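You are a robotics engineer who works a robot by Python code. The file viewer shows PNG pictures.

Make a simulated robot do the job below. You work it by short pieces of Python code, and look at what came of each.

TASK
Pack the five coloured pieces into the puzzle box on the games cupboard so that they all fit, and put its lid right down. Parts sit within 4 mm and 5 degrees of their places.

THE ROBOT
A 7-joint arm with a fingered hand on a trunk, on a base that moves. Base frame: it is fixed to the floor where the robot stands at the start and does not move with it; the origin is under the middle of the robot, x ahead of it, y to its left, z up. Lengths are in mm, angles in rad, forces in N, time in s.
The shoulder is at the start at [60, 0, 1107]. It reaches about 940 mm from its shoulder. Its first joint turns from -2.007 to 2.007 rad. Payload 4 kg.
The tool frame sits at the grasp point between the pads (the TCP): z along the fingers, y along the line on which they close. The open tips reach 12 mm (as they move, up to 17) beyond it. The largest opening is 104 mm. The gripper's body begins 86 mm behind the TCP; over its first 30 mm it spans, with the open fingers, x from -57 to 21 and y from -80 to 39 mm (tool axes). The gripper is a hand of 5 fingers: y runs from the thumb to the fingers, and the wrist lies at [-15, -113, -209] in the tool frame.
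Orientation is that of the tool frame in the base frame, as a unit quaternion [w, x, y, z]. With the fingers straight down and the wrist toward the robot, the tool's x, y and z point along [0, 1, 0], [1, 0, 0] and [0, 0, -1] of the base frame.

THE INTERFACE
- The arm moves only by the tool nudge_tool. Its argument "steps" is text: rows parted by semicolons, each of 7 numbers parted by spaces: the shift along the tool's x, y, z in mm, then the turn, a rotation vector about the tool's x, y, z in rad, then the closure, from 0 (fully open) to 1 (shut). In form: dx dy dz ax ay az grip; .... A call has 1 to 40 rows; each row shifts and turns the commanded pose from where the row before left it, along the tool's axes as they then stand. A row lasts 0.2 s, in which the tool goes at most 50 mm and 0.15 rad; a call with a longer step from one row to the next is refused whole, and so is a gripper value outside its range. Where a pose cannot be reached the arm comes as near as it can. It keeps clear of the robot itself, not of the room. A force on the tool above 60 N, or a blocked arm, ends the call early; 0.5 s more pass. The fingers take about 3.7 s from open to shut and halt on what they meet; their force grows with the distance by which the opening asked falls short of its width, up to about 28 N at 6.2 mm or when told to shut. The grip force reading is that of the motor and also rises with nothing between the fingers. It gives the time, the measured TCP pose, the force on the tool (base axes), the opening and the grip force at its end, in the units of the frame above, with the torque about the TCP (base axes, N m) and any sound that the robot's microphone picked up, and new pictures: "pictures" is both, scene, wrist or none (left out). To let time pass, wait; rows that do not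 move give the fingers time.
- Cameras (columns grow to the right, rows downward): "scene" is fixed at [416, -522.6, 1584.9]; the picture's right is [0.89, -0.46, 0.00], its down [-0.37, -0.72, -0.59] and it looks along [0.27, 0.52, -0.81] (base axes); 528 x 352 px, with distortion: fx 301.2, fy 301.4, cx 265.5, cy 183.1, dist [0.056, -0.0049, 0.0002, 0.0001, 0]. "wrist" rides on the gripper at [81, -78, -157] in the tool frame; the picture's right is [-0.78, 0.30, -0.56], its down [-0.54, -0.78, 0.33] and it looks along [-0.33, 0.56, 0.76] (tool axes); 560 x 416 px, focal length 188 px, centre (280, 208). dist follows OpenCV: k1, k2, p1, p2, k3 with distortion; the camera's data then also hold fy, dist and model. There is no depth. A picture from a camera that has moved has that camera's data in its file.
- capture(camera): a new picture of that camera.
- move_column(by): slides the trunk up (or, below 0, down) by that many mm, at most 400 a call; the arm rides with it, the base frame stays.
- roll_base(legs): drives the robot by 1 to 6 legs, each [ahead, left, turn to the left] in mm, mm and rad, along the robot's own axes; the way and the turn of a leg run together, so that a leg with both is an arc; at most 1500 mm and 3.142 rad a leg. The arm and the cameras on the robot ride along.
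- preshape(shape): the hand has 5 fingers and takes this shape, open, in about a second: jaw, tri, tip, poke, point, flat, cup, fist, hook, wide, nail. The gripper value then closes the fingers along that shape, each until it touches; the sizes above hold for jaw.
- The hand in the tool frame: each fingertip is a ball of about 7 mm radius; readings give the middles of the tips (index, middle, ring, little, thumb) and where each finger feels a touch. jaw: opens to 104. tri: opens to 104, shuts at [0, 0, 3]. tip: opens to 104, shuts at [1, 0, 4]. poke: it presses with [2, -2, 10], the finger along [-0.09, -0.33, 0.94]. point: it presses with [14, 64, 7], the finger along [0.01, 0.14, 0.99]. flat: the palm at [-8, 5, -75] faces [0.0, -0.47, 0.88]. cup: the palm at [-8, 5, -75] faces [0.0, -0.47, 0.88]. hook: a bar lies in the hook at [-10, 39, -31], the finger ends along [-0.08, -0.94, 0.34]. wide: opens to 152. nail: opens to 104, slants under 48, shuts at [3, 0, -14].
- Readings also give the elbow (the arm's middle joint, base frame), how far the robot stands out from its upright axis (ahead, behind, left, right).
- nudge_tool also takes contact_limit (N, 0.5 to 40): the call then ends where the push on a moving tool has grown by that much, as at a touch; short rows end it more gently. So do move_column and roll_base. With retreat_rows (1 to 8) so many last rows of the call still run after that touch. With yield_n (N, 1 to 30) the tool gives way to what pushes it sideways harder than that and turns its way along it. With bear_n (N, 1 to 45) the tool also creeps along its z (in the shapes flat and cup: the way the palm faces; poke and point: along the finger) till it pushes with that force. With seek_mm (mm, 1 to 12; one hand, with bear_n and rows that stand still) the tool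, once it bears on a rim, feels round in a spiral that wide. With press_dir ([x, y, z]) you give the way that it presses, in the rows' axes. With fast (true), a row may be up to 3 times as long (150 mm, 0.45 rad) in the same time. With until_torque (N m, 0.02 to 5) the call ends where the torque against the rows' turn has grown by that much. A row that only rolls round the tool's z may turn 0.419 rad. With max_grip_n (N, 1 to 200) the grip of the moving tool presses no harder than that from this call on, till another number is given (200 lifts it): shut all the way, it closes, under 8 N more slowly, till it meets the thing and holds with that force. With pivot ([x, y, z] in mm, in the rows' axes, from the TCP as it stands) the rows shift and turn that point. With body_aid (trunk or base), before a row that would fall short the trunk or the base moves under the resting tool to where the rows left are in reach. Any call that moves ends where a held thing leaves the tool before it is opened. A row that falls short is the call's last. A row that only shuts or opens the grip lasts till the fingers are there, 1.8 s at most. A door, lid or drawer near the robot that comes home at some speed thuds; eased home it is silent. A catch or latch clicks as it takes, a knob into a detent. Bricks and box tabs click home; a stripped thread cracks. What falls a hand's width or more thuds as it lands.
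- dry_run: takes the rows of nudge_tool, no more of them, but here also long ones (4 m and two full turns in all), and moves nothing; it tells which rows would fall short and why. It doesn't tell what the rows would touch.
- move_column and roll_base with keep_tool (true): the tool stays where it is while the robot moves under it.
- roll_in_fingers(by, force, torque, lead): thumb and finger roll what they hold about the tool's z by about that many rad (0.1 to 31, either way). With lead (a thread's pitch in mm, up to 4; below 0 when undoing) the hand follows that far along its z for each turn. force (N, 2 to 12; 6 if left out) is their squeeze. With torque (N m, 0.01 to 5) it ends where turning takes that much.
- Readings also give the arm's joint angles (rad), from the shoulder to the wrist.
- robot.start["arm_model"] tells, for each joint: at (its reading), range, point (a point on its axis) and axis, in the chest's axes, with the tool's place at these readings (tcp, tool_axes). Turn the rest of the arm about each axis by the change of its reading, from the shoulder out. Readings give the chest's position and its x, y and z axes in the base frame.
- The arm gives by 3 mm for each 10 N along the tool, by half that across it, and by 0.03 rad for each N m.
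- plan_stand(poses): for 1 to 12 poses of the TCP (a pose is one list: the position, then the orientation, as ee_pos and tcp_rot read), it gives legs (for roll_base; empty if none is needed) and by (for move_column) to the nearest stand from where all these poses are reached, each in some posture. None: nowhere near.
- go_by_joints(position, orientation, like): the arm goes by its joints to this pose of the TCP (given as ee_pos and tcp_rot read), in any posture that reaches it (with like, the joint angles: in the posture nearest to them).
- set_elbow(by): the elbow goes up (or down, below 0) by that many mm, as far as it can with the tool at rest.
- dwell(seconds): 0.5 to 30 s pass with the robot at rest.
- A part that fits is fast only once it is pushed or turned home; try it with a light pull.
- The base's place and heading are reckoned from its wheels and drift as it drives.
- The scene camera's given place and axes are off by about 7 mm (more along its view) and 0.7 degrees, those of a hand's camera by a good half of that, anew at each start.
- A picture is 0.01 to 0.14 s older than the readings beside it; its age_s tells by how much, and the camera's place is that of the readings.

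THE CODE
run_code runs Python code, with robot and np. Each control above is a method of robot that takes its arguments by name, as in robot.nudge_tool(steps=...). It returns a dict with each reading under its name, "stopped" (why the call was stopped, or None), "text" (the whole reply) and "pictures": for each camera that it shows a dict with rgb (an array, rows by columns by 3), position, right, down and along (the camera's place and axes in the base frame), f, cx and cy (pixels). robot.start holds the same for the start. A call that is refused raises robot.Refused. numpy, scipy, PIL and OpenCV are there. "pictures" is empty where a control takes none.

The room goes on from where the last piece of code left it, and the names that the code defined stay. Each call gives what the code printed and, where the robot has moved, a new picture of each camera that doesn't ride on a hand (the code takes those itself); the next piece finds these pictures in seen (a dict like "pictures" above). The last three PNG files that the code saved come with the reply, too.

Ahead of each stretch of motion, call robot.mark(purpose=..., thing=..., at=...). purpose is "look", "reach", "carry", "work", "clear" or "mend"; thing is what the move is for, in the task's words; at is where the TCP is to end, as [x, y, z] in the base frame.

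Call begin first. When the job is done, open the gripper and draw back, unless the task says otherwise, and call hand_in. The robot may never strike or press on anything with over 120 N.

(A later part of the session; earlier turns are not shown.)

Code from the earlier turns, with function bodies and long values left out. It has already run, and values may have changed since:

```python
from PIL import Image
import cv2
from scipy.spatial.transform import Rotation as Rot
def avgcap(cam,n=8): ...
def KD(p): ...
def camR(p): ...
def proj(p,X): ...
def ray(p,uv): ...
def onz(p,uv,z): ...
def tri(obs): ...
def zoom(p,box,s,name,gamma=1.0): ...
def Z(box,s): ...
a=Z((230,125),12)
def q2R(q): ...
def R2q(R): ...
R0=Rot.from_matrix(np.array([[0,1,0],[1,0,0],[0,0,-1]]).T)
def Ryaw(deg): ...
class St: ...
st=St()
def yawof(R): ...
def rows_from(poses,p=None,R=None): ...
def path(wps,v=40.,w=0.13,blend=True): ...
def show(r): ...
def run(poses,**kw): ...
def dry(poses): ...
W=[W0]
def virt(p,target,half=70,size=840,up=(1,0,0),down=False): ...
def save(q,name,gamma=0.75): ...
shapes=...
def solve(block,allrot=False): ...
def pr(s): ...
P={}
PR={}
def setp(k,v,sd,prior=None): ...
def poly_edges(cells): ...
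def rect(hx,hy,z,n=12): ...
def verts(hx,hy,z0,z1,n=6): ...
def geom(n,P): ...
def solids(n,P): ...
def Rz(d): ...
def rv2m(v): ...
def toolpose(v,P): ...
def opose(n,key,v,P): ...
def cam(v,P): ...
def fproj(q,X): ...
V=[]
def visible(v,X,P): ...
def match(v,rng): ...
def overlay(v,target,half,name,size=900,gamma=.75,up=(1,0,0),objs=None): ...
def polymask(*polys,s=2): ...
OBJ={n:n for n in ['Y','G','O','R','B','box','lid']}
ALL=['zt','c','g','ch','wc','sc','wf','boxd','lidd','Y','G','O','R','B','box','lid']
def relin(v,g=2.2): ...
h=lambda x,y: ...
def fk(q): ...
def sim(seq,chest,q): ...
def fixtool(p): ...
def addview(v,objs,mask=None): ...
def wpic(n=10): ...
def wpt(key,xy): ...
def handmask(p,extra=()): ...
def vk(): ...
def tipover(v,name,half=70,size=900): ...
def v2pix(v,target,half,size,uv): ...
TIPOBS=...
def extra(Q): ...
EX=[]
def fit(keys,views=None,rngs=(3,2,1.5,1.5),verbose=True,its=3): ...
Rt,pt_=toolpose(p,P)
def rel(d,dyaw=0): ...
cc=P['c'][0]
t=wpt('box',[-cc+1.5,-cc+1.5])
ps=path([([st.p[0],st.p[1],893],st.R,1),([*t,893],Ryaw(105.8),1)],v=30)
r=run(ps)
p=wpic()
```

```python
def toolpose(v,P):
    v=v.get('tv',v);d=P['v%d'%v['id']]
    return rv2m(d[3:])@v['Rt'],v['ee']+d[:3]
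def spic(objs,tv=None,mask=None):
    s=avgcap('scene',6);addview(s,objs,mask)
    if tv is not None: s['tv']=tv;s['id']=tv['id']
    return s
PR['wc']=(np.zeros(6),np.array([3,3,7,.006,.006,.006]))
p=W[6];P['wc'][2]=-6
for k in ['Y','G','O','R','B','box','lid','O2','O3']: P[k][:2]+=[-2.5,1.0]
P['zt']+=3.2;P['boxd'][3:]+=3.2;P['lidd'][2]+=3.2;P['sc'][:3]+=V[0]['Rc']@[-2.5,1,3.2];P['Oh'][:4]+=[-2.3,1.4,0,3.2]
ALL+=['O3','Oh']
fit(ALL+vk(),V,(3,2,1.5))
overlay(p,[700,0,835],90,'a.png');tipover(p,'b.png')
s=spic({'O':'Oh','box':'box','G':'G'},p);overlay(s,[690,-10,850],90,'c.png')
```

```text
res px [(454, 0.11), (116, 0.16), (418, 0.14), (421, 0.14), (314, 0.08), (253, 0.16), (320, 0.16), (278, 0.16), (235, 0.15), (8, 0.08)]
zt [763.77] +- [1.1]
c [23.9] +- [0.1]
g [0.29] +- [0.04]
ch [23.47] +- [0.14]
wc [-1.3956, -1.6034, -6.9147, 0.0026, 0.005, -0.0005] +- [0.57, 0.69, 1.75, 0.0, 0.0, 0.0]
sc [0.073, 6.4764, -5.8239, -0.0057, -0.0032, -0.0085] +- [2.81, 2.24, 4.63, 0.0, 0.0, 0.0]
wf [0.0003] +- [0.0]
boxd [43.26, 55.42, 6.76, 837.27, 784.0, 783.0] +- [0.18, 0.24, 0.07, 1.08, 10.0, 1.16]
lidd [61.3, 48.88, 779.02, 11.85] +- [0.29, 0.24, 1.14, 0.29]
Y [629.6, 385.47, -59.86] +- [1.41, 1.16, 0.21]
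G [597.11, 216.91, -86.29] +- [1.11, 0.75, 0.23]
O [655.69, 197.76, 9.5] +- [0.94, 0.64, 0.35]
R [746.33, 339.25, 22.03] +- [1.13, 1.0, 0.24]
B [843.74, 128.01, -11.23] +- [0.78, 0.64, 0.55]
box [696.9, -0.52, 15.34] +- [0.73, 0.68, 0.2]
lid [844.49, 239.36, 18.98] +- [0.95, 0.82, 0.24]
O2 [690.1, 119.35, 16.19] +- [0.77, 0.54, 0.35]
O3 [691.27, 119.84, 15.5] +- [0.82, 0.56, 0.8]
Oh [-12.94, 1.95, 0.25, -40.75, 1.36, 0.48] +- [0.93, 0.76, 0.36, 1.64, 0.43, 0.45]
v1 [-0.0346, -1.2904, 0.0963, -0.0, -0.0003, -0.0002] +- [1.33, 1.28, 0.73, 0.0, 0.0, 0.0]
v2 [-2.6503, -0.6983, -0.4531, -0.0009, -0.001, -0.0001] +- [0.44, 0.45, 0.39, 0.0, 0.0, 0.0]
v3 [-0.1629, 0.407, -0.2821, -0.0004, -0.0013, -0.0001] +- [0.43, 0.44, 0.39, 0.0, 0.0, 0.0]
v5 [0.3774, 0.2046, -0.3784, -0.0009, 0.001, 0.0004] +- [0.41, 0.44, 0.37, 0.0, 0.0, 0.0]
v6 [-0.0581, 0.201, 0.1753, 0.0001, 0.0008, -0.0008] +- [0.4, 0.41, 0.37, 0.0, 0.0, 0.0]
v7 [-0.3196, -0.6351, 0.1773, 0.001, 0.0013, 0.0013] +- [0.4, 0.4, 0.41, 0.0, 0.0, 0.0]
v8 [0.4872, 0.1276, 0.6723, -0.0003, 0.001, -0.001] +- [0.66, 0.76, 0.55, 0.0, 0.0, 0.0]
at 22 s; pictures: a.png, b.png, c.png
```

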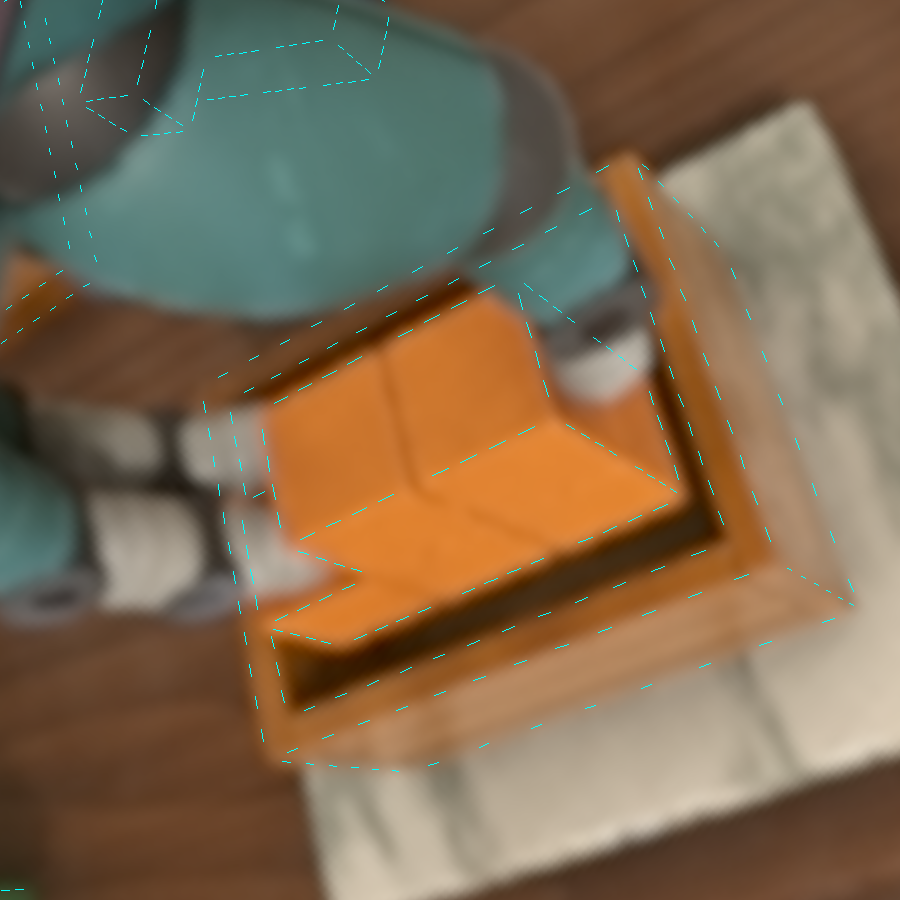

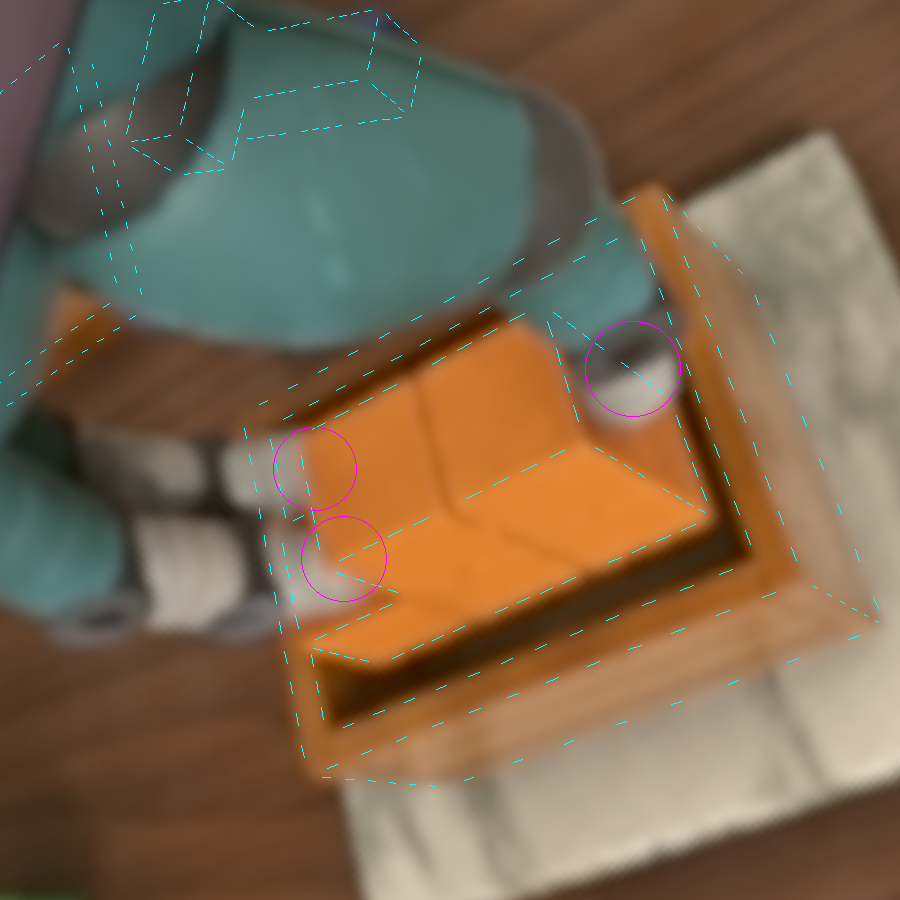

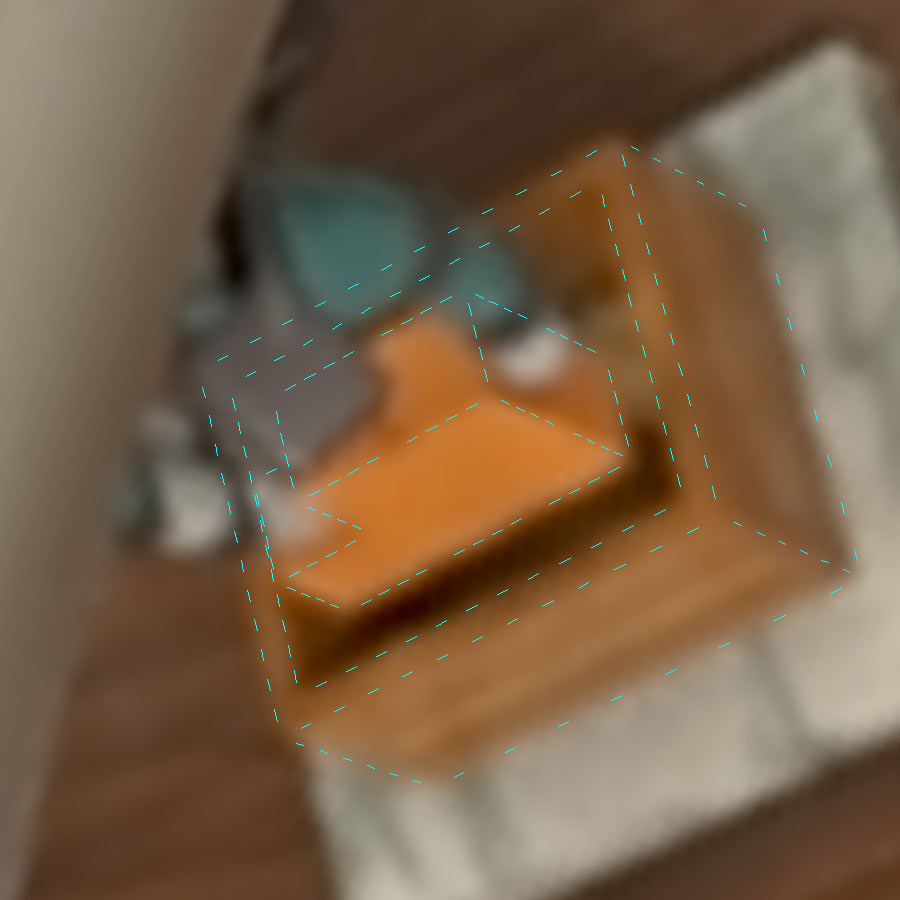

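```python
V.pop()  # the scene view with the hand over the box is not used in fits
def inhand(n,key,v,Q,X):
    R,t=opose(n,key,v,Q);Rt,p_=toolpose(v,Q);return Rt.T@(R@X+t-p_)
def link(n,k0,v0,k1,v1,X,sd=(.5,.5,.3)):
    return lambda Q:(inhand(n,k0,v0,Q,np.array(X,float))-inhand(n,k1,v1,Q,np.array(X,float)))/np.array(sd)
EX[:]=[link('O','O3',W[5],'Oh',W[6],[12,0,38]),lambda Q:(inhand('O','Oh',W[6],Q,np.array([12,0,38.]))[1]+2.0)/.6]
fit(ALL+vk(),V,(1.5,1.5),False)
for k in ['wc','zt','c','g','ch','boxd','box','Oh']: print(k,np.round(P[k],3).tolist())
def inbox(n,key,v):
    R,t=opose(n,key,v,P);Rb,tb=opose('box',v['objs'].get('box','box'),v,P);R=Rb.T@R;t=Rb.T@(t-tb)-[0,0,P['boxd'][3]]
    c,ch=P['c'][0],P['ch'][0]
    print(n,'yaw in box %.2f'%np.degrees(np.arctan2(R[1,0],R[0,0])),'lean of z (deg, box x,y)',np.degrees(R[:2,2]))
    for cell in shapes[n]:
        X=R@(np.array(cell)*[c,c,ch])+t;i=np.round(X[0]/c+1);j=np.round(X[1]/c+1.5)
        print(' ',cell,'->',(int(i),int(j)),'bottom centre off',X[:2]-[(i-1)*c,(j-1.5)*c],'z over rim %.1f'%X[2])
    Rt,p_=toolpose(v,P)
    print('  tips',[np.round(Rb.T@(p_+Rt@v['tips'][i]-tb)-[0,0,P['boxd'][3]],1).tolist() for i in(0,1,4)])
    return R,t
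inbox('O','Oh',W[6])
q=virt(cam(W[6],P),[*wpt('box',[-35,-45]),837],35);save(q,'a.png')
q=virt(cam(W[5],P),[*wpt('box',[0,0]),837],70);save(q,'b.png')
```

```text
wc [-1.382, -1.417, -8.163, 0.002, 0.005, 0.0]
zt [764.248]
c [23.939]
g [0.294]
ch [23.506]
boxd [43.34, 55.528, 6.774, 837.846, 784.0, 783.54]
box [696.527, -0.804, 15.407]
Oh [-13.895, 2.512, 0.256, -39.287, 1.162, 0.407]
O yaw in box 90.45 lean of z (deg, box x,y) [1.02 0.34]
  (0, 0, 0) -> (0, 0) bottom centre off [ 3.47 -0.91] z over rim 16.3
  (1, 0, 0) -> (0, 1) bottom centre off [ 3.29 -0.91] z over rim 16.2
  (2, 0, 0) -> (0, 2) bottom centre off [ 3.1  -0.92] z over rim 16.1
  (0, 0, 1) -> (0, 0) bottom centre off [ 3.89 -0.77] z over rim 39.9
  (1, 0, 1) -> (0, 1) bottom centre off [ 3.71 -0.77] z over rim 39.7
  tips [[-25.7, 3.0, 50.7], [-8.8, 4.3, 52.0], [-18.7, -54.2, 52.3]]
at 22 s; pictures: a.png, b.png
```

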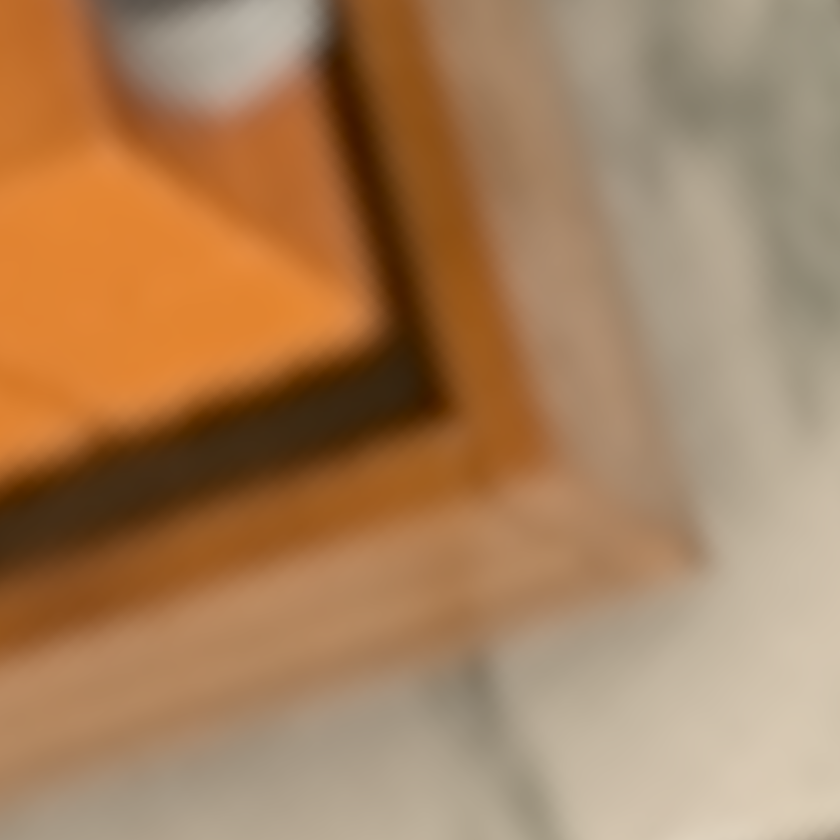

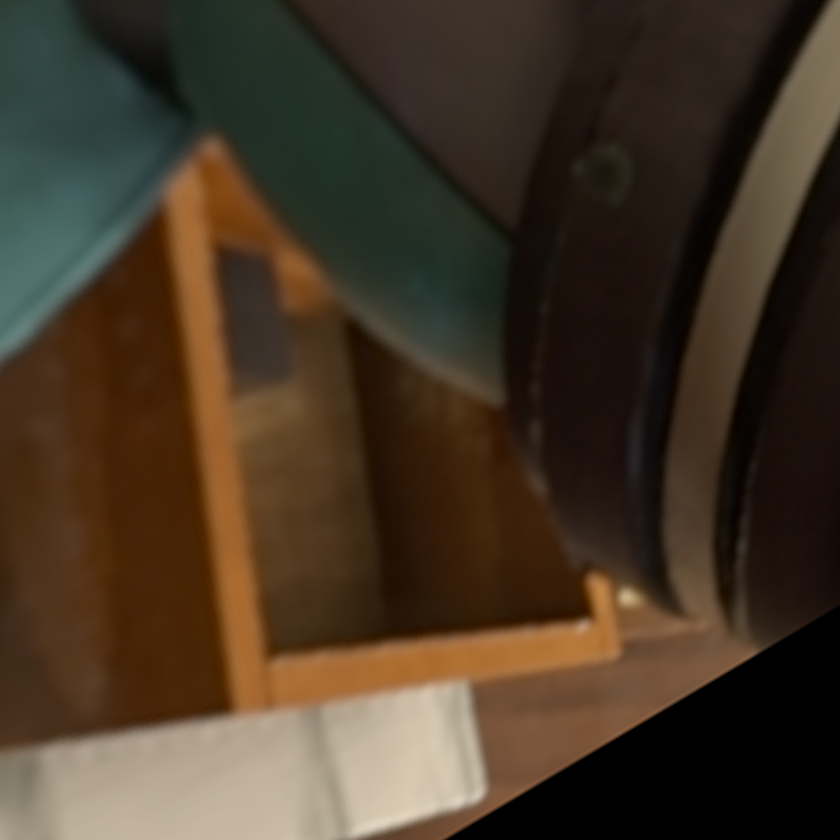

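```python
q=virt(cam(W[5],P),[*wpt('box',[0,0]),837],70);Rb=Rz(P['box'][2]);tb=np.r_[P['box'][:2],0]
o=Rb.T@(q['position']-tb);d_=Rb.T@ray(q,(372,500));print('floor edge',o+d_*(-48.9-o[1])/d_[1])
print('block corner',Rb.T@(onz(q,(293,378),813)-tb), 'block centre (scene)',Rb.T@(onz(cam(V[0],P),a(492,565),801.5)-tb))
TG={'O':(90,(0,0,0)),'B':(90,(0,2,0)),'G':(90,(1,1,0)),'R':(-90,(1,1,0)),'Y':(-90,(2,3,1))}
def goal(n,key,v,off,zrim,tilt=.6,dyaw=0):
    """commanded pose that puts the held piece at its cell plus off (box axes), its bottom zrim over the rim"""
    R,t=opose(n,key,v,P);Rb,tb=opose('box',v['objs']['box'],v,P);c,ch=P['c'][0],P['ch'][0]
    ya,cell=TG[n];Rd=Rb@Rz(ya+dyaw);m=np.mean(shapes[n],0)*[c,c,ch]
    md=Rb@(np.array([(cell[0]-1)*c+off[0],(cell[1]-1.5)*c+off[1],P['boxd'][3]+zrim])+Rz(ya)@m)+tb
    rv=Rot.from_matrix(Rd@R.T).as_rotvec()*[tilt,tilt,1];dR=Rot.from_rotvec(rv)
    Rt,p_=toolpose(v,P);pn=md+dR.apply(p_-(R@m+t))
    return st.p+(pn-p_),dR*st.R
def look(n,key,init=None,rngs=(3,2,1.5),pic=True,extra=(),half=80):
    p=wpic();OBJ[n]=key
    if key not in P: setp(key,P[init],np.array([.4,.4,.4,.3,.4,.4]))
    addview(p,OBJ,handmask(p));fit([key,'v%d'%p['id']]+list(extra),[p],rngs)
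    if n in shapes: inbox(n,key,p)
    if pic: overlay(p,[*P['box'][:2],835],half,'a.png')
    return p
g1=goal('O','Oh',W[6],(2,2),5);g2=goal('O','Oh',W[6],(1.5,1.5),-24)
r=run(path([(*g1,1),(*g2,1)],v=6),contact_limit=2.5)
p=look('O','O2h','Oh')
```

```text
floor edge [ -3.19 -48.9  790.14]
block corner [ 13.17   1.5  813.  ] block centre (scene) [ 25.07  13.01 801.5 ]
t 24.1 stop None p [682.5, -27.6, 853.1] err [0.66 0.14 0.33] yaw 105.6 z [0.007, 0.007, -1.0] F [-0.4, 0.9, -0.7] T [0.02, 0.0, 0.01] w 41.0 gf 11.7
W 7 tool from cam [680.67 -26.72 854.18] read [682.5 -27.6 853.1] cmd [681.84 -27.74 852.77] tips [[7.5, 26.0, 5.0], [-9.4, 27.2, 3.7], [0.7, -31.2, 3.3]]
res px [(181, 0.18), (12, 0.11)]
O2h [-13.84, 2.54, 0.29, -39.33, 1.29, 0.46] +- [0.29, 0.28, 0.36, 0.28, 0.33, 0.36]
v9 [1.0381, 0.0129, -0.296, -0.0012, 0.0008, 0.0004] +- [0.16, 0.21, 0.39, 0.0, 0.0, 0.0]
O yaw in box 90.52 lean of z (deg, box x,y) [0.87 0.17]
  (0, 0, 0) -> (0, 0) bottom centre off [0.57 1.23] z over rim -23.4
  (1, 0, 0) -> (0, 1) bottom centre off [0.35 1.23] z over rim -23.5
  (2, 0, 0) -> (0, 2) bottom centre off [0.14 1.23] z over rim -23.5
  (0, 0, 1) -> (0, 0) bottom centre off [0.93 1.3 ] z over rim 0.1
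  (1, 0, 1) -> (0, 1) bottom centre off [0.71 1.3 ] z over rim 0.1
  tips [[-28.7, 5.0, 11.1], [-11.8, 6.2, 12.5], [-21.7, -52.2, 12.6]]
at 24 s; pictures: scene, a.png
```

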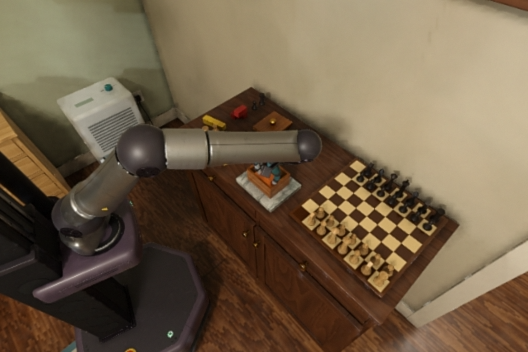

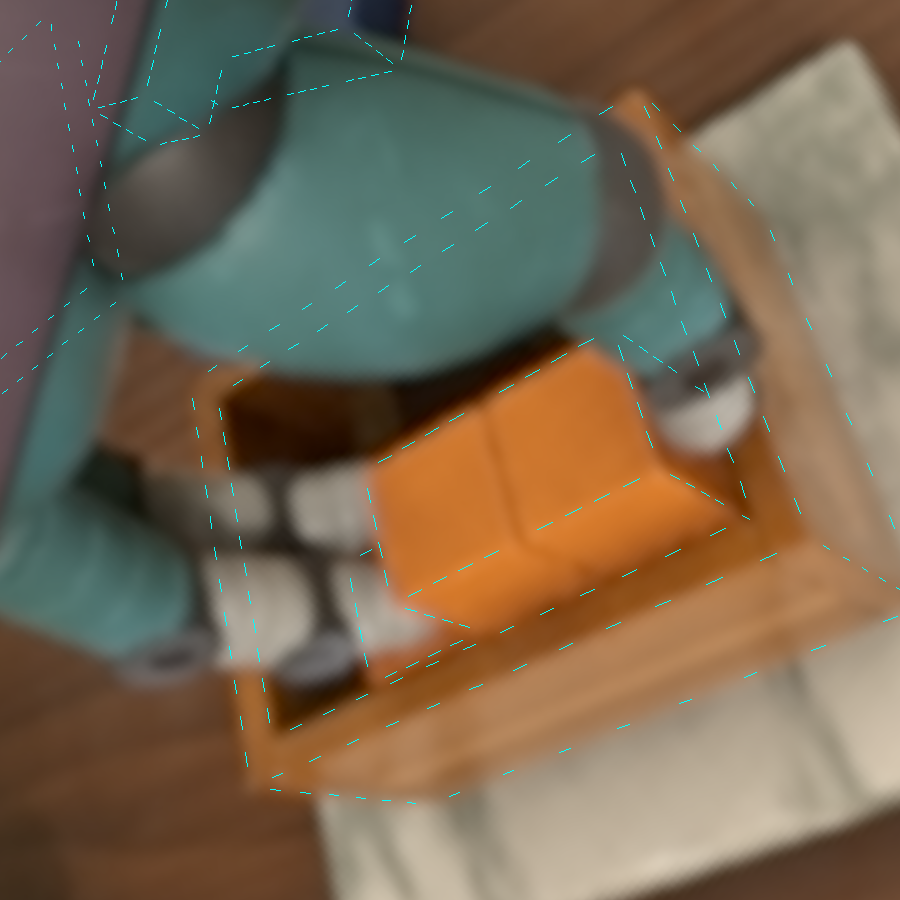

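```python
g1=goal('O','O2h',p,(-0.5,-0.8),-27.5,tilt=.3,dyaw=.2)
r=run(path([(*g1,1)],v=4),contact_limit=2.5)
p=look('O','O3h','O2h')
```

```text
t 25.1 stop None p [681.9, -29.5, 849.6] err [0.66 0.58 0.89] yaw 105.1 z [0.017, 0.01, -1.0] F [0.1, -0.1, -0.6] T [-0.02, 0.01, -0.02] w 41.0 gf 11.8
W 8 tool from cam [680.64 -29.92 849.61] read [681.9 -29.5 849.6] cmd [681.24 -30.08 848.71] tips [[7.5, 26.0, 5.0], [-9.4, 27.2, 3.7], [0.7, -31.2, 3.3]]
res px [(179, 0.17), (12, 0.11)]
O3h [-13.88, 2.6, 0.37, -39.39, 1.33, 0.5] +- [0.3, 0.28, 0.37, 0.28, 0.33, 0.36]
v10 [0.3614, 0.908, -0.0661, -0.0003, 0.0008, -0.0001] +- [0.15, 0.26, 0.39, 0.0, 0.0, 0.0]
O yaw in box 90.08 lean of z (deg, box x,y) [0.4  0.21]
  (0, 0, 0) -> (0, 0) bottom centre off [-0.55 -0.84] z over rim -27.8
  (1, 0, 0) -> (0, 1) bottom centre off [-0.58 -0.84] z over rim -27.9
  (2, 0, 0) -> (0, 2) bottom centre off [-0.62 -0.84] z over rim -28.0
  (0, 0, 1) -> (0, 0) bottom centre off [-0.38 -0.75] z over rim -4.3
  (1, 0, 1) -> (0, 1) bottom centre off [-0.42 -0.75] z over rim -4.4
  tips [[-29.8, 3.0, 6.7], [-12.9, 4.1, 8.3], [-23.3, -54.3, 8.2]]
at 25 s; pictures: scene, a.png
```

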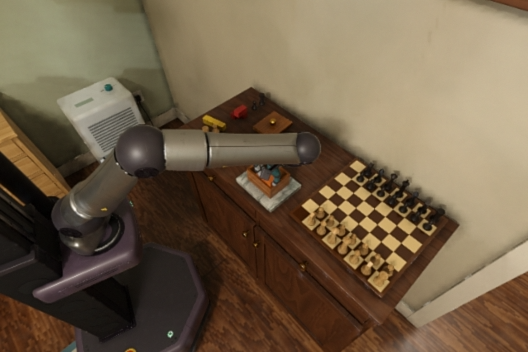

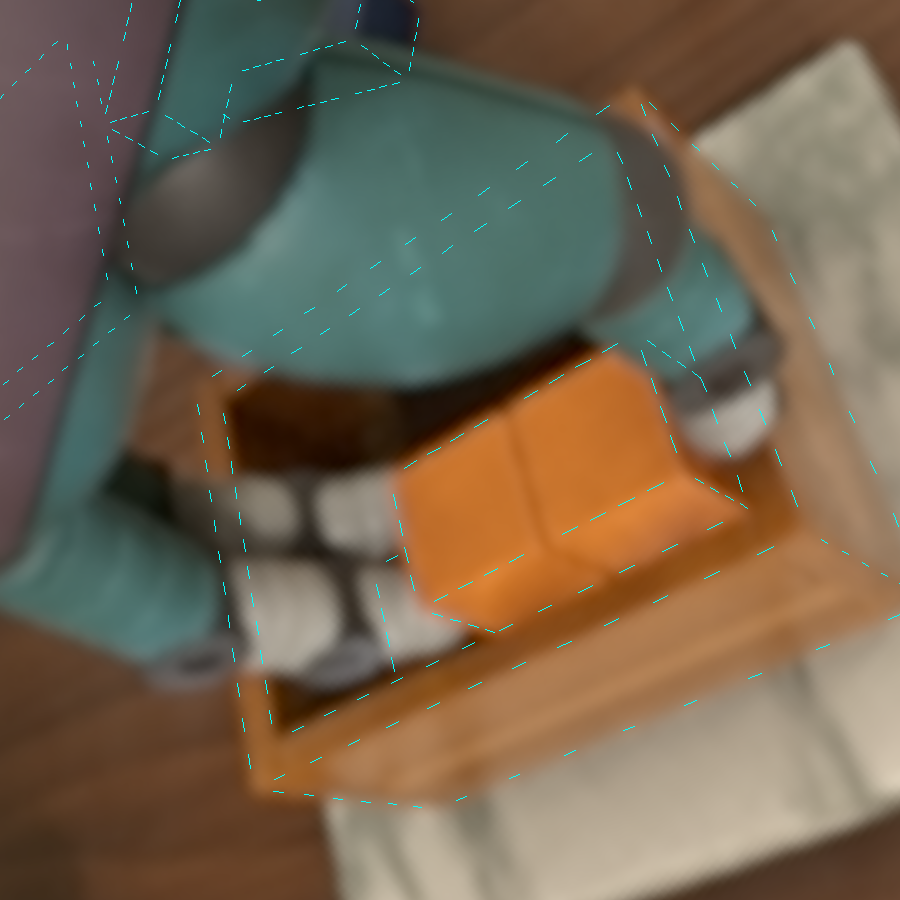

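```python
robot.mark(purpose='clear',thing='orange piece',at=[*st.p[:2],880])
ps=[(st.p,st.R,0.42)];st.g=0.42
ps+=path([(st.p+[0,0,32],st.R,0.36)],v=20)
r=run(ps);print(r.get('sound'),r.get('touch'))
def boxed(n):
    ya,cell=TG[n];c=P['c'][0];t=wpt(OBJ['box'],[(cell[0]-1)*c,(cell[1]-1.5)*c]);key=n+'b'
    setp(key,[*t,P['box'][2]+ya,P['boxd'][3]-47.7+cell[2]*P['ch'][0]],np.array([3,3,5,.5]));return key
p=look('O',boxed('O'))
```

```text
t 27.0 stop None p [683.2, -29.6, 881.7] err [1.96 0.48 0.99] yaw 105.1 z [0.017, 0.01, -1.0] F [-0.4, 0.7, 0.3] T [-0.02, -0.01, 0.01] w 67.3 gf 0.1
None None
W 9 tool from cam [681.83 -28.84 880.61] read [683.2 -29.6 881.7] cmd [681.24 -30.08 880.71] tips [[8.1, 40.6, 4.1], [-9.6, 40.4, 4.2], [0.1, -40.7, 2.9]]
res px [(200, 0.15), (12, 0.11)]
Ob [683.8, -41.47, 105.23, 790.13] +- [0.37, 0.45, 0.76, 0.49]
v11 [0.1427, 0.1207, 0.1183, -0.0007, 0.0009, -0.0002] +- [0.18, 0.24, 0.41, 0.0, 0.0, 0.0]
O yaw in box 89.82 lean of z (deg, box x,y) [0. 0.]
  (0, 0, 0) -> (0, 0) bottom centre off [0.87 0.09] z over rim -47.7
  (1, 0, 0) -> (0, 1) bottom centre off [0.94 0.09] z over rim -47.7
  (2, 0, 0) -> (0, 2) bottom centre off [1.01 0.09] z over rim -47.7
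  (0, 0, 1) -> (0, 0) bottom centre off [0.87 0.09] z over rim -24.2
  (1, 0, 1) -> (0, 1) bottom centre off [0.94 0.09] z over rim -24.2
  tips [[-29.3, 17.6, 38.9], [-11.6, 17.3, 39.1], [-21.7, -63.7, 39.7]]
at 27 s; pictures: scene, a.png
```

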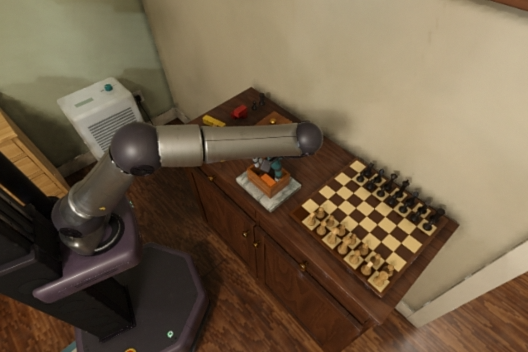

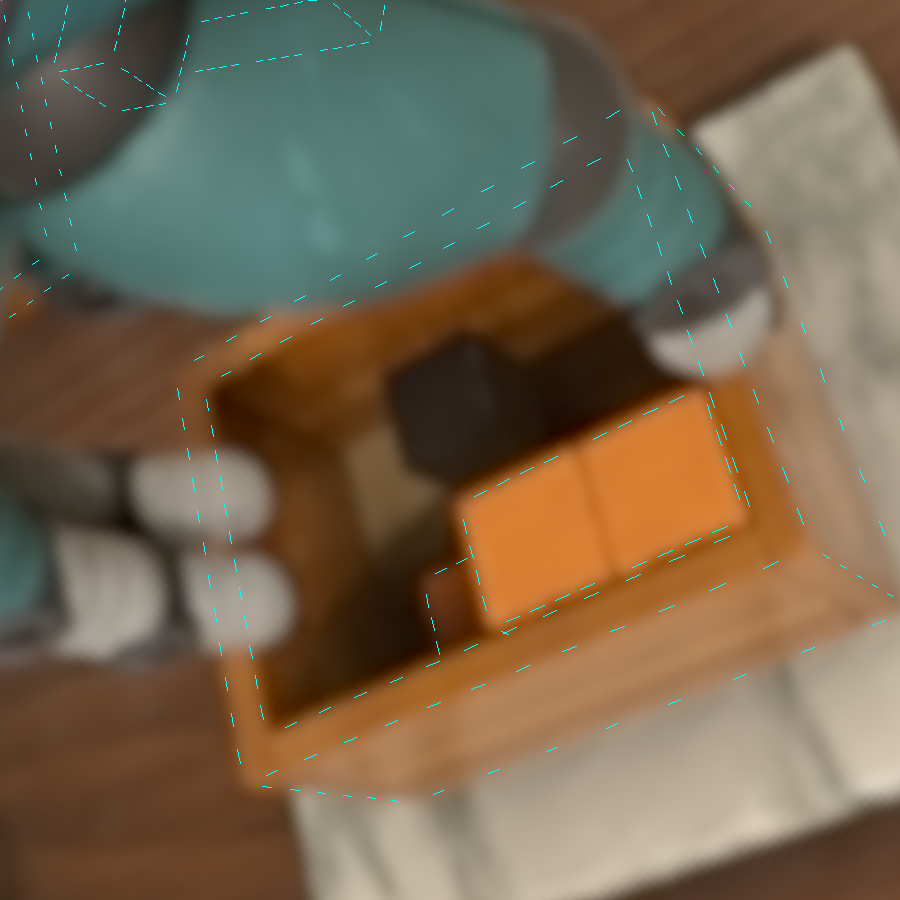

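```python
t=wpt('B',[12,0]);print(t,P['B'])
robot.mark(purpose='reach',thing='blue piece',at=[*t,807])
ps=path([([t[0]-8,t[1]-8,868],Ryaw(-8),0.33),([*t,831],Ryaw(P['B'][2]+.2),0.33)],v=30);dry(ps)
r=run(ps)
p=wpic();addview(p,OBJ,handmask(p))
fit(['B','v%d'%p['id']],[p],(3,2,1.5))
tipover(p,'a.png');zoom(p,(0,0,560,416),2,'b.png',0.8)
```

```text
[855.2  125.83] [843.43 128.14 -11.11]
every row is in reach
fingertips at the last pose, as now bent (base frame): [[896.0, 127.0, 828.0], [893.0, 110.0, 828.0], [844.0, 103.0, 887.0], [840.0, 93.0, 894.0], [815.0, 134.0, 829.0]]
t 31.9 stop None p [856.4, 127.6, 832.1] err [1.2  1.77 1.1 ] yaw -11.0 z [0.0, 0.0, -1.0] F [0.1, 0.9, 0.3] T [0.0, 0.0, -0.02] w 70.4 gf 0.0
W 10 tool from cam [854.8  126.25 830.34] read [856.4 127.6 832.1] cmd [855.2  125.83 831.  ] tips [[8.6, 42.3, 3.5], [-8.6, 41.6, 4.8], [-0.3, -41.6, 3.1]]
res px [(123, 0.19), (12, 0.11)]
B [843.01, 127.68, -11.04] +- [0.25, 0.24, 0.5]
v12 [-0.8848, -0.6409, 1.0149, 0.0035, -0.0005, 0.0033] +- [0.11, 0.13, 0.15, 0.0, 0.0, 0.0]
at 32 s; pictures: scene, a.png, b.png
```

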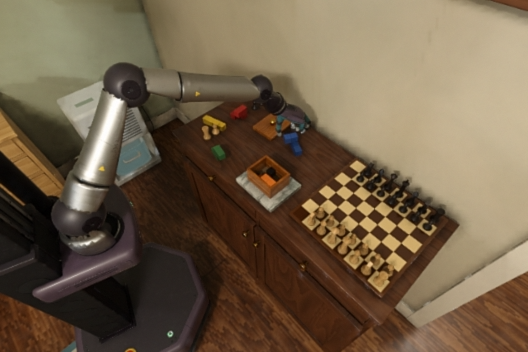

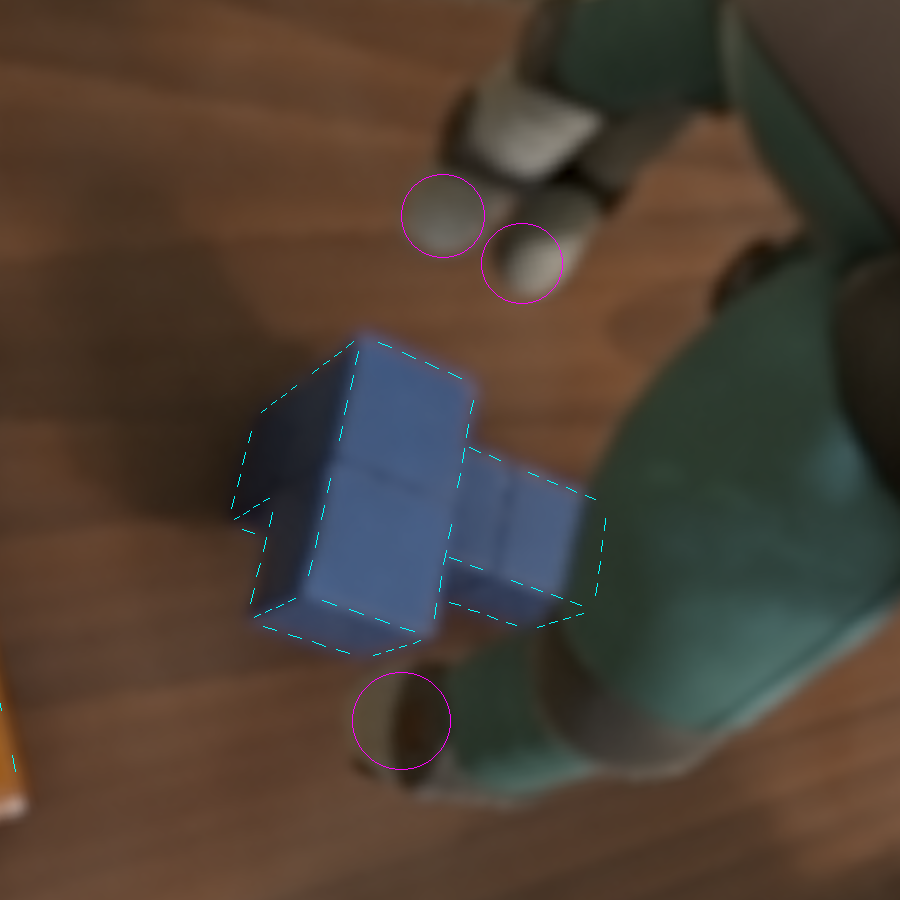

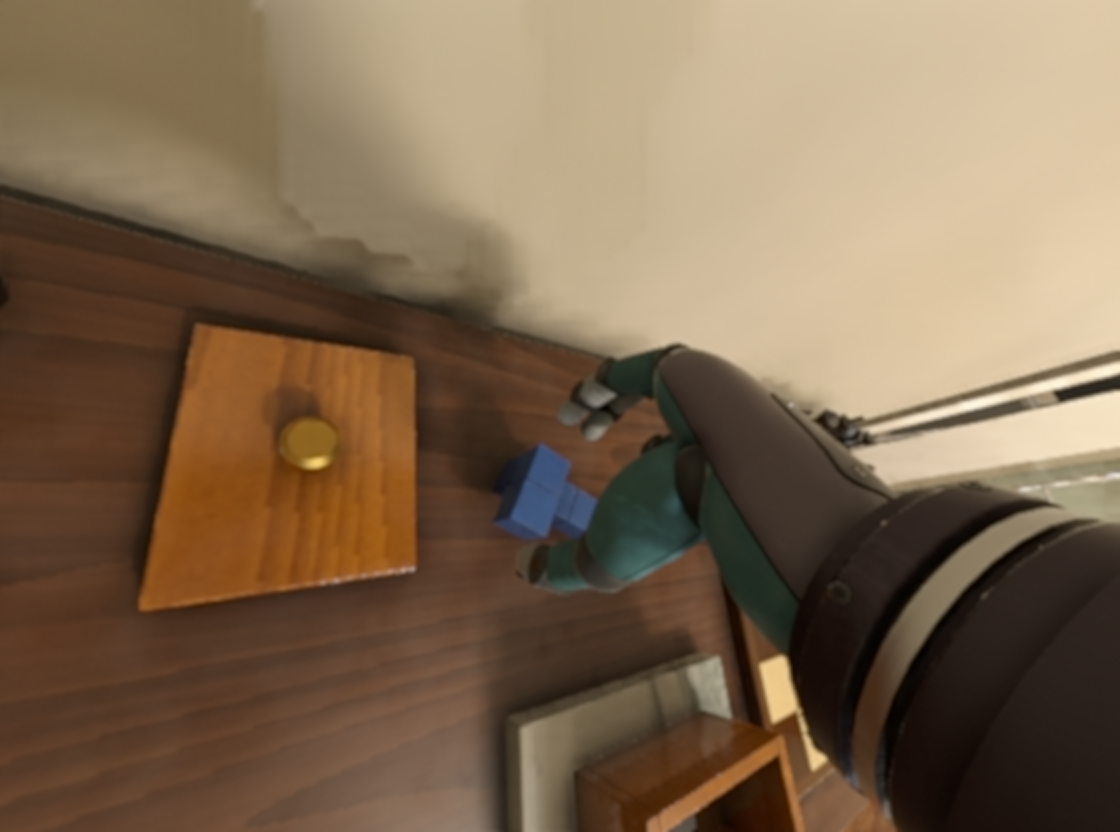

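```python
ALL+=['Ob']
fit(ALL+vk(),V,(1.5,1.5),False,its=2)
for k in ['wc','zt','c','g','ch','boxd','box','lid','lidd','B']: print(k,np.round(P[k],3).tolist())
def grasp_goal(n,key,v,X,yaw_off=0,ty=-1.0):
    R,t=opose(n,key,v,P);Rt,p_=toolpose(v,P);tgt=R@np.array(X,float)+t;ya=P[key][2]+yaw_off
    Rd=Ryaw(ya);tgt=tgt-Rd.apply([0,ty,4.0]);dR=Rd*Rot.from_matrix(Rt).inv()
    print('grasp shift',tgt-p_,np.degrees(dR.as_rotvec()));return st.p+tgt-p_,dR*st.R
g1=grasp_goal('B','B',p,[12,0,47-7.5])
r=run(path([(g1[0]+[0,0,14],g1[1],0.36),(*g1,0.42)],v=8),contact_limit=5)
if not r['stopped']:
    r=run([(st.p,st.R,1.0)],max_grip_n=12);print(r.get('touch'))
p=wpic();OBJ['B']='B2';setp('B2',P['B'],50);addview(p,OBJ,handmask(p));pB=p
fit(['B2','v%d'%p['id']],[p],(3,2,1.5));print(inhand('B','B2',p,P,np.array([12,0,47.])))
tipover(p,'a.png')
```

```text
wc [-1.125, -1.606, -8.891, 0.002, 0.006, -0.0]
zt [764.181]
c [24.011]
g [0.303]
ch [23.538]
boxd [43.404, 55.587, 6.762, 837.911, 784.0, 783.263]
box [696.261, -0.96, 15.408]
lid [844.855, 239.926, 19.001]
lidd [61.398, 49.099, 778.841, 11.89]
B [843.427, 127.981, -11.214]
grasp shift [  1.75  -0.21 -23.35] [-0.03  0.02 -0.31]
t 33.3 stop None p [858.0, 126.0, 810.3] err [1.05 0.39 2.65] yaw -11.0 z [0.0, 0.0, -1.0] F [0.9, -0.6, -0.6] T [-0.02, 0.0, 0.0] w 60.0 gf 0.0
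t 35.0 stop None p [857.7, 125.7, 810.1] err [0.75 0.09 2.45] yaw -11.0 z [0.0, 0.0, -1.0] F [0.0, 0.0, -0.2] T [-0.03, -0.05, -0.05] w 42.3 gf 12.1
[[8.2, 22.6, 4.5], [-7.2, 22.8, 3.9], None, None, [-0.2, -24.7, 3.3]]
W 11 tool from cam [857.36 125.84 808.54] read [857.7 125.7 810.1] cmd [856.95 125.61 807.65] tips [[8.3, 28.3, 3.8], [-7.7, 28.0, 3.7], [-0.1, -30.1, 3.4]]
res px [(88, 0.16), (12, 0.11)]
B2 [843.37, 127.38, -10.41] +- [1.33, 0.4, 1.91]
v13 [-1.1286, -0.9617, -0.6711, 0.0015, -0.0001, 0.0008] +- [0.08, 0.1, 0.13, 0.0, 0.0, 0.0]
[ 0.13 -1.1  -3.31]
at 35 s; pictures: scene, a.png
```

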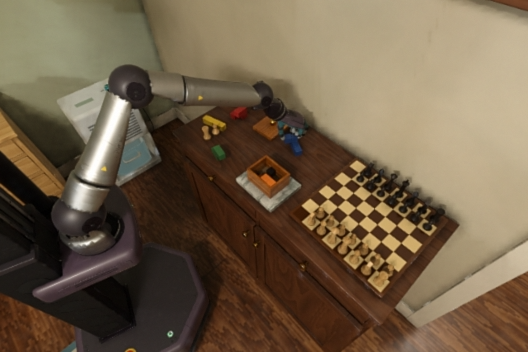

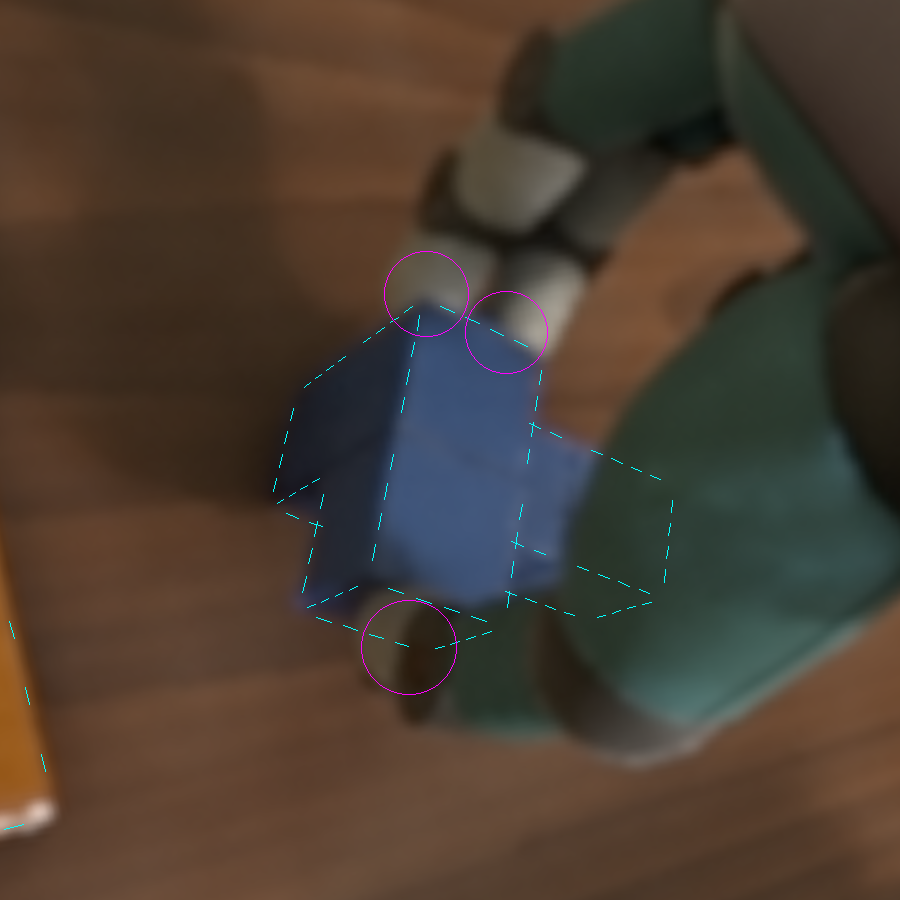

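```python
def held_from(n,key,v,new):
    R,t=opose(n,key,v,P);Rt,p_=toolpose(v,P);H=Rt@R0.as_matrix().T;Rh=H.T@R;th=H.T@(t-p_)
    ya=np.degrees(np.arctan2(Rh[1,0],Rh[0,0]));rv=np.degrees(Rot.from_matrix(Rh@Rz(ya).T).as_rotvec())
    setp(new,[th[0],th[1],ya,th[2],rv[0],rv[1]],np.array([20,20,5,20,3,3]))
held_from('B','B2',pB,'Bh')
t=wpt('box',[-24,25])
robot.mark(purpose='carry',thing='blue piece',at=[*t,850])
ps=path([([st.p[0]-3,st.p[1]-2,888],st.R,1),([st.p[0]-40,st.p[1]-25,900],Ryaw(18),1),([*t,891],Ryaw(105.4),1)],v=30);dry(ps)
r=run(ps);print(r.get('touch'))
p=wpic();OBJ['B']='Bh';addview(p,OBJ,handmask(p))
EX.append(link('B','B2',pB,'Bh',p,[12,0,39.5]))
fit(['Bh','v%d'%p['id']],[p],(3,2,1.5));inbox('B','Bh',p)
overlay(p,[*P['box'][:2],845],85,'a.png')
```

```text
every row is in reach
fingertips at the last pose, as now bent (base frame): [[651.0, 42.0, 888.0], [667.0, 46.0, 888.0], [693.0, 16.0, 954.0], [703.0, 19.0, 959.0], [675.0, -12.0, 889.0]]
t 39.6 stop None p [667.6, 17.2, 892.6] err [1.12 0.43 1.6 ] yaw 105.5 z [-0.002, -0.0, -1.0] F [0.5, 0.3, -0.2] T [0.0, 0.02, 0.01] w 41.6 gf 12.0
[[8.1, 23.2, 4.0], [-8.7, 22.8, 4.5], None, None, [0.6, -24.6, 3.3]]
W 12 tool from cam [664.13  15.75 892.49] read [667.6  17.2 892.6] cmd [666.48  16.77 891.  ] tips [[8.3, 28.3, 3.8], [-8.8, 27.6, 4.0], [0.5, -29.4, 3.1]]
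res px [(231, 0.16), (15, 0.12)]
Bh [-12.89, 1.82, -1.39, -43.73, 1.3, 0.12] +- [0.52, 0.51, 0.57, 0.35, 0.78, 0.86]
v14 [1.3375, 1.4619, 0.1442, -0.0001, -0.0002, -0.001] +- [0.19, 0.11, 0.33, 0.0, 0.0, 0.0]
B yaw in box 88.86 lean of z (deg, box x,y) [1.41 0.24]
  (1, 0, 0) -> (0, 3) bottom centre off [-2.22  0.71] z over rim 10.9
  (1, -1, 0) -> (1, 3) bottom centre off [-2.23  0.22] z over rim 10.3
  (1, -2, 0) -> (2, 3) bottom centre off [-2.25 -0.26] z over rim 9.7
  (1, 0, 1) -> (0, 3) bottom centre off [-1.64  0.8 ] z over rim 34.4
  (0, 0, 1) -> (0, 2) bottom centre off [-2.12  0.81] z over rim 34.6
  tips [[-33.3, 54.0, 50.9], [-16.2, 53.3, 50.7], [-25.2, -3.7, 51.7]]
at 40 s; pictures: scene, a.png
```

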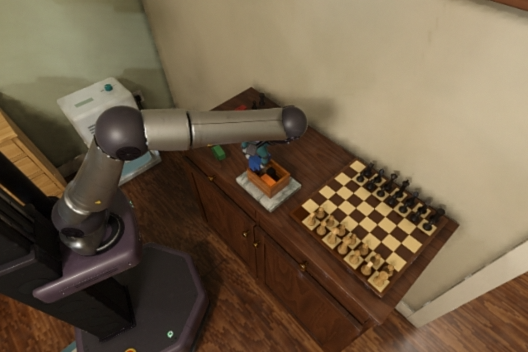

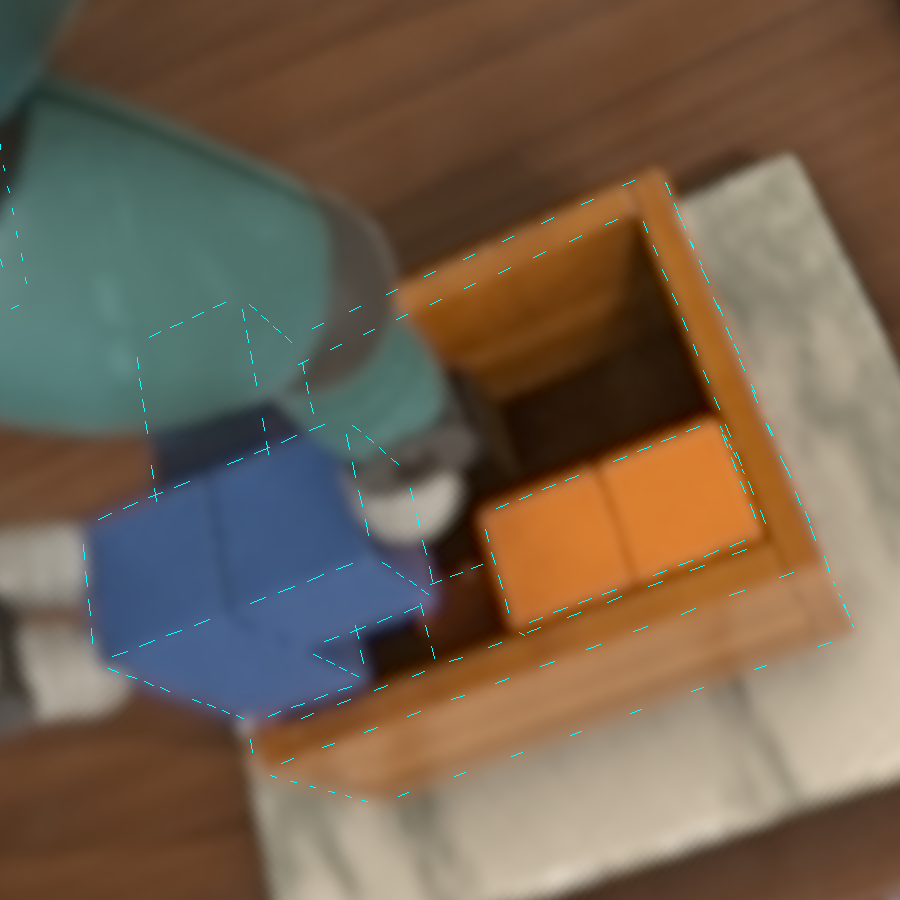

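```python
def tightmask(p,half=85,target=None,polys=()):
    # keeps the finger-side top edge usable: only the hand's body and thumb are masked
    body=[(655,360),(680,343),(780,390),(890,490),(1120,480),(1120,832),(880,832),(790,660),(740,620),(695,545),(615,592),(578,575),(582,520),(600,490),(650,437),(675,440)]
    return polymask(body)
pic=overlay(p,p['ee']-[0,0,15],48,None,900)
m=dict(cam(p,P));m['rgb']=np.repeat(p['mask'][...,None]*255.,3,2);mm=virt(m,p['ee']-[0,0,15],48,900)['rgb'][...,0]>128
A_=np.array(pic);A_[cv2.Canny(mm.astype(np.uint8)*255,50,100)>0]=(255,0,255);Image.fromarray(A_).save('a.png')
for gm,gg in ((1.0,-.2),(1.6,.05),(2.2,.3)):
    relin(p,gm);P['g'][0]=gg;fit(['Bh','v%d'%p['id']],[p],(2,1.5),False);print(gm,P['Bh']);inbox('B','Bh',p)
inbox('O','Ob',p);
```

```text
1.0 [-13.22   2.44  -1.81 -43.64   2.44   0.39]
B yaw in box 88.37 lean of z (deg, box x,y) [2.53 0.54]
  (1, 0, 0) -> (0, 3) bottom centre off [-2.96 -0.03] z over rim 10.9
  (1, -1, 0) -> (1, 3) bottom centre off [-2.99 -0.72] z over rim 9.9
  (1, -2, 0) -> (2, 3) bottom centre off [-3.02 -1.42] z over rim 8.8
  (1, 0, 1) -> (0, 3) bottom centre off [-1.92  0.19] z over rim 34.5
  (0, 0, 1) -> (0, 2) bottom centre off [-2.6  0.2] z over rim 34.7
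  tips [[-33.6, 53.6, 51.0], [-16.5, 52.9, 50.7], [-25.6, -4.1, 51.8]]
1.6 [-13.     1.97  -1.54 -43.69   1.67   0.3 ]
B yaw in box 88.67 lean of z (deg, box x,y) [1.77 0.44]
  (1, 0, 0) -> (0, 3) bottom centre off [-2.44  0.45] z over rim 10.9
  (1, -1, 0) -> (1, 3) bottom centre off [-2.45 -0.11] z over rim 10.2
  (1, -2, 0) -> (2, 3) bottom centre off [-2.47 -0.67] z over rim 9.5
  (1, 0, 1) -> (0, 3) bottom centre off [-1.71  0.63] z over rim 34.5
  (0, 0, 1) -> (0, 2) bottom centre off [-2.26  0.64] z over rim 34.7
  tips [[-33.4, 53.8, 50.9], [-16.3, 53.2, 50.7], [-25.4, -3.8, 51.8]]
2.2 [-12.91   1.78  -1.32 -43.72   1.24   0.17]
B yaw in box 88.92 lean of z (deg, box x,y) [1.35 0.28]
  (1, 0, 0) -> (0, 3) bottom centre off [-2.21  0.69] z over rim 10.9
  (1, -1, 0) -> (1, 3) bottom centre off [-2.22  0.24] z over rim 10.3
  (1, -2, 0) -> (2, 3) bottom centre off [-2.23 -0.22] z over rim 9.8
  (1, 0, 1) -> (0, 3) bottom centre off [-1.65  0.8 ] z over rim 34.4
  (0, 0, 1) -> (0, 2) bottom centre off [-2.1   0.81] z over rim 34.6
  tips [[-33.3, 54.0, 50.9], [-16.2, 53.3, 50.7], [-25.2, -3.7, 51.7]]
O yaw in box 89.78 lean of z (deg, box x,y) [0. 0.]
  (0, 0, 0) -> (0, 0) bottom centre off [0.88 0.12] z over rim -47.8
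  (1, 0, 0) -> (0, 1) bottom centre off [0.97 0.12] z over rim -47.8
  (2, 0, 0) -> (0, 2) bottom centre off [1.07 0.12] z over rim -47.8
  (0, 0, 1) -> (0, 0) bottom centre off [0.88 0.12] z over rim -24.2
  (1, 0, 1) -> (0, 1) bottom centre off [0.97 0.12] z over rim -24.2
  tips [[-33.3, 54.0, 50.9], [-16.2, 53.3, 50.7], [-25.2, -3.7, 51.7]]
at 40 s; pictures: a.png
```

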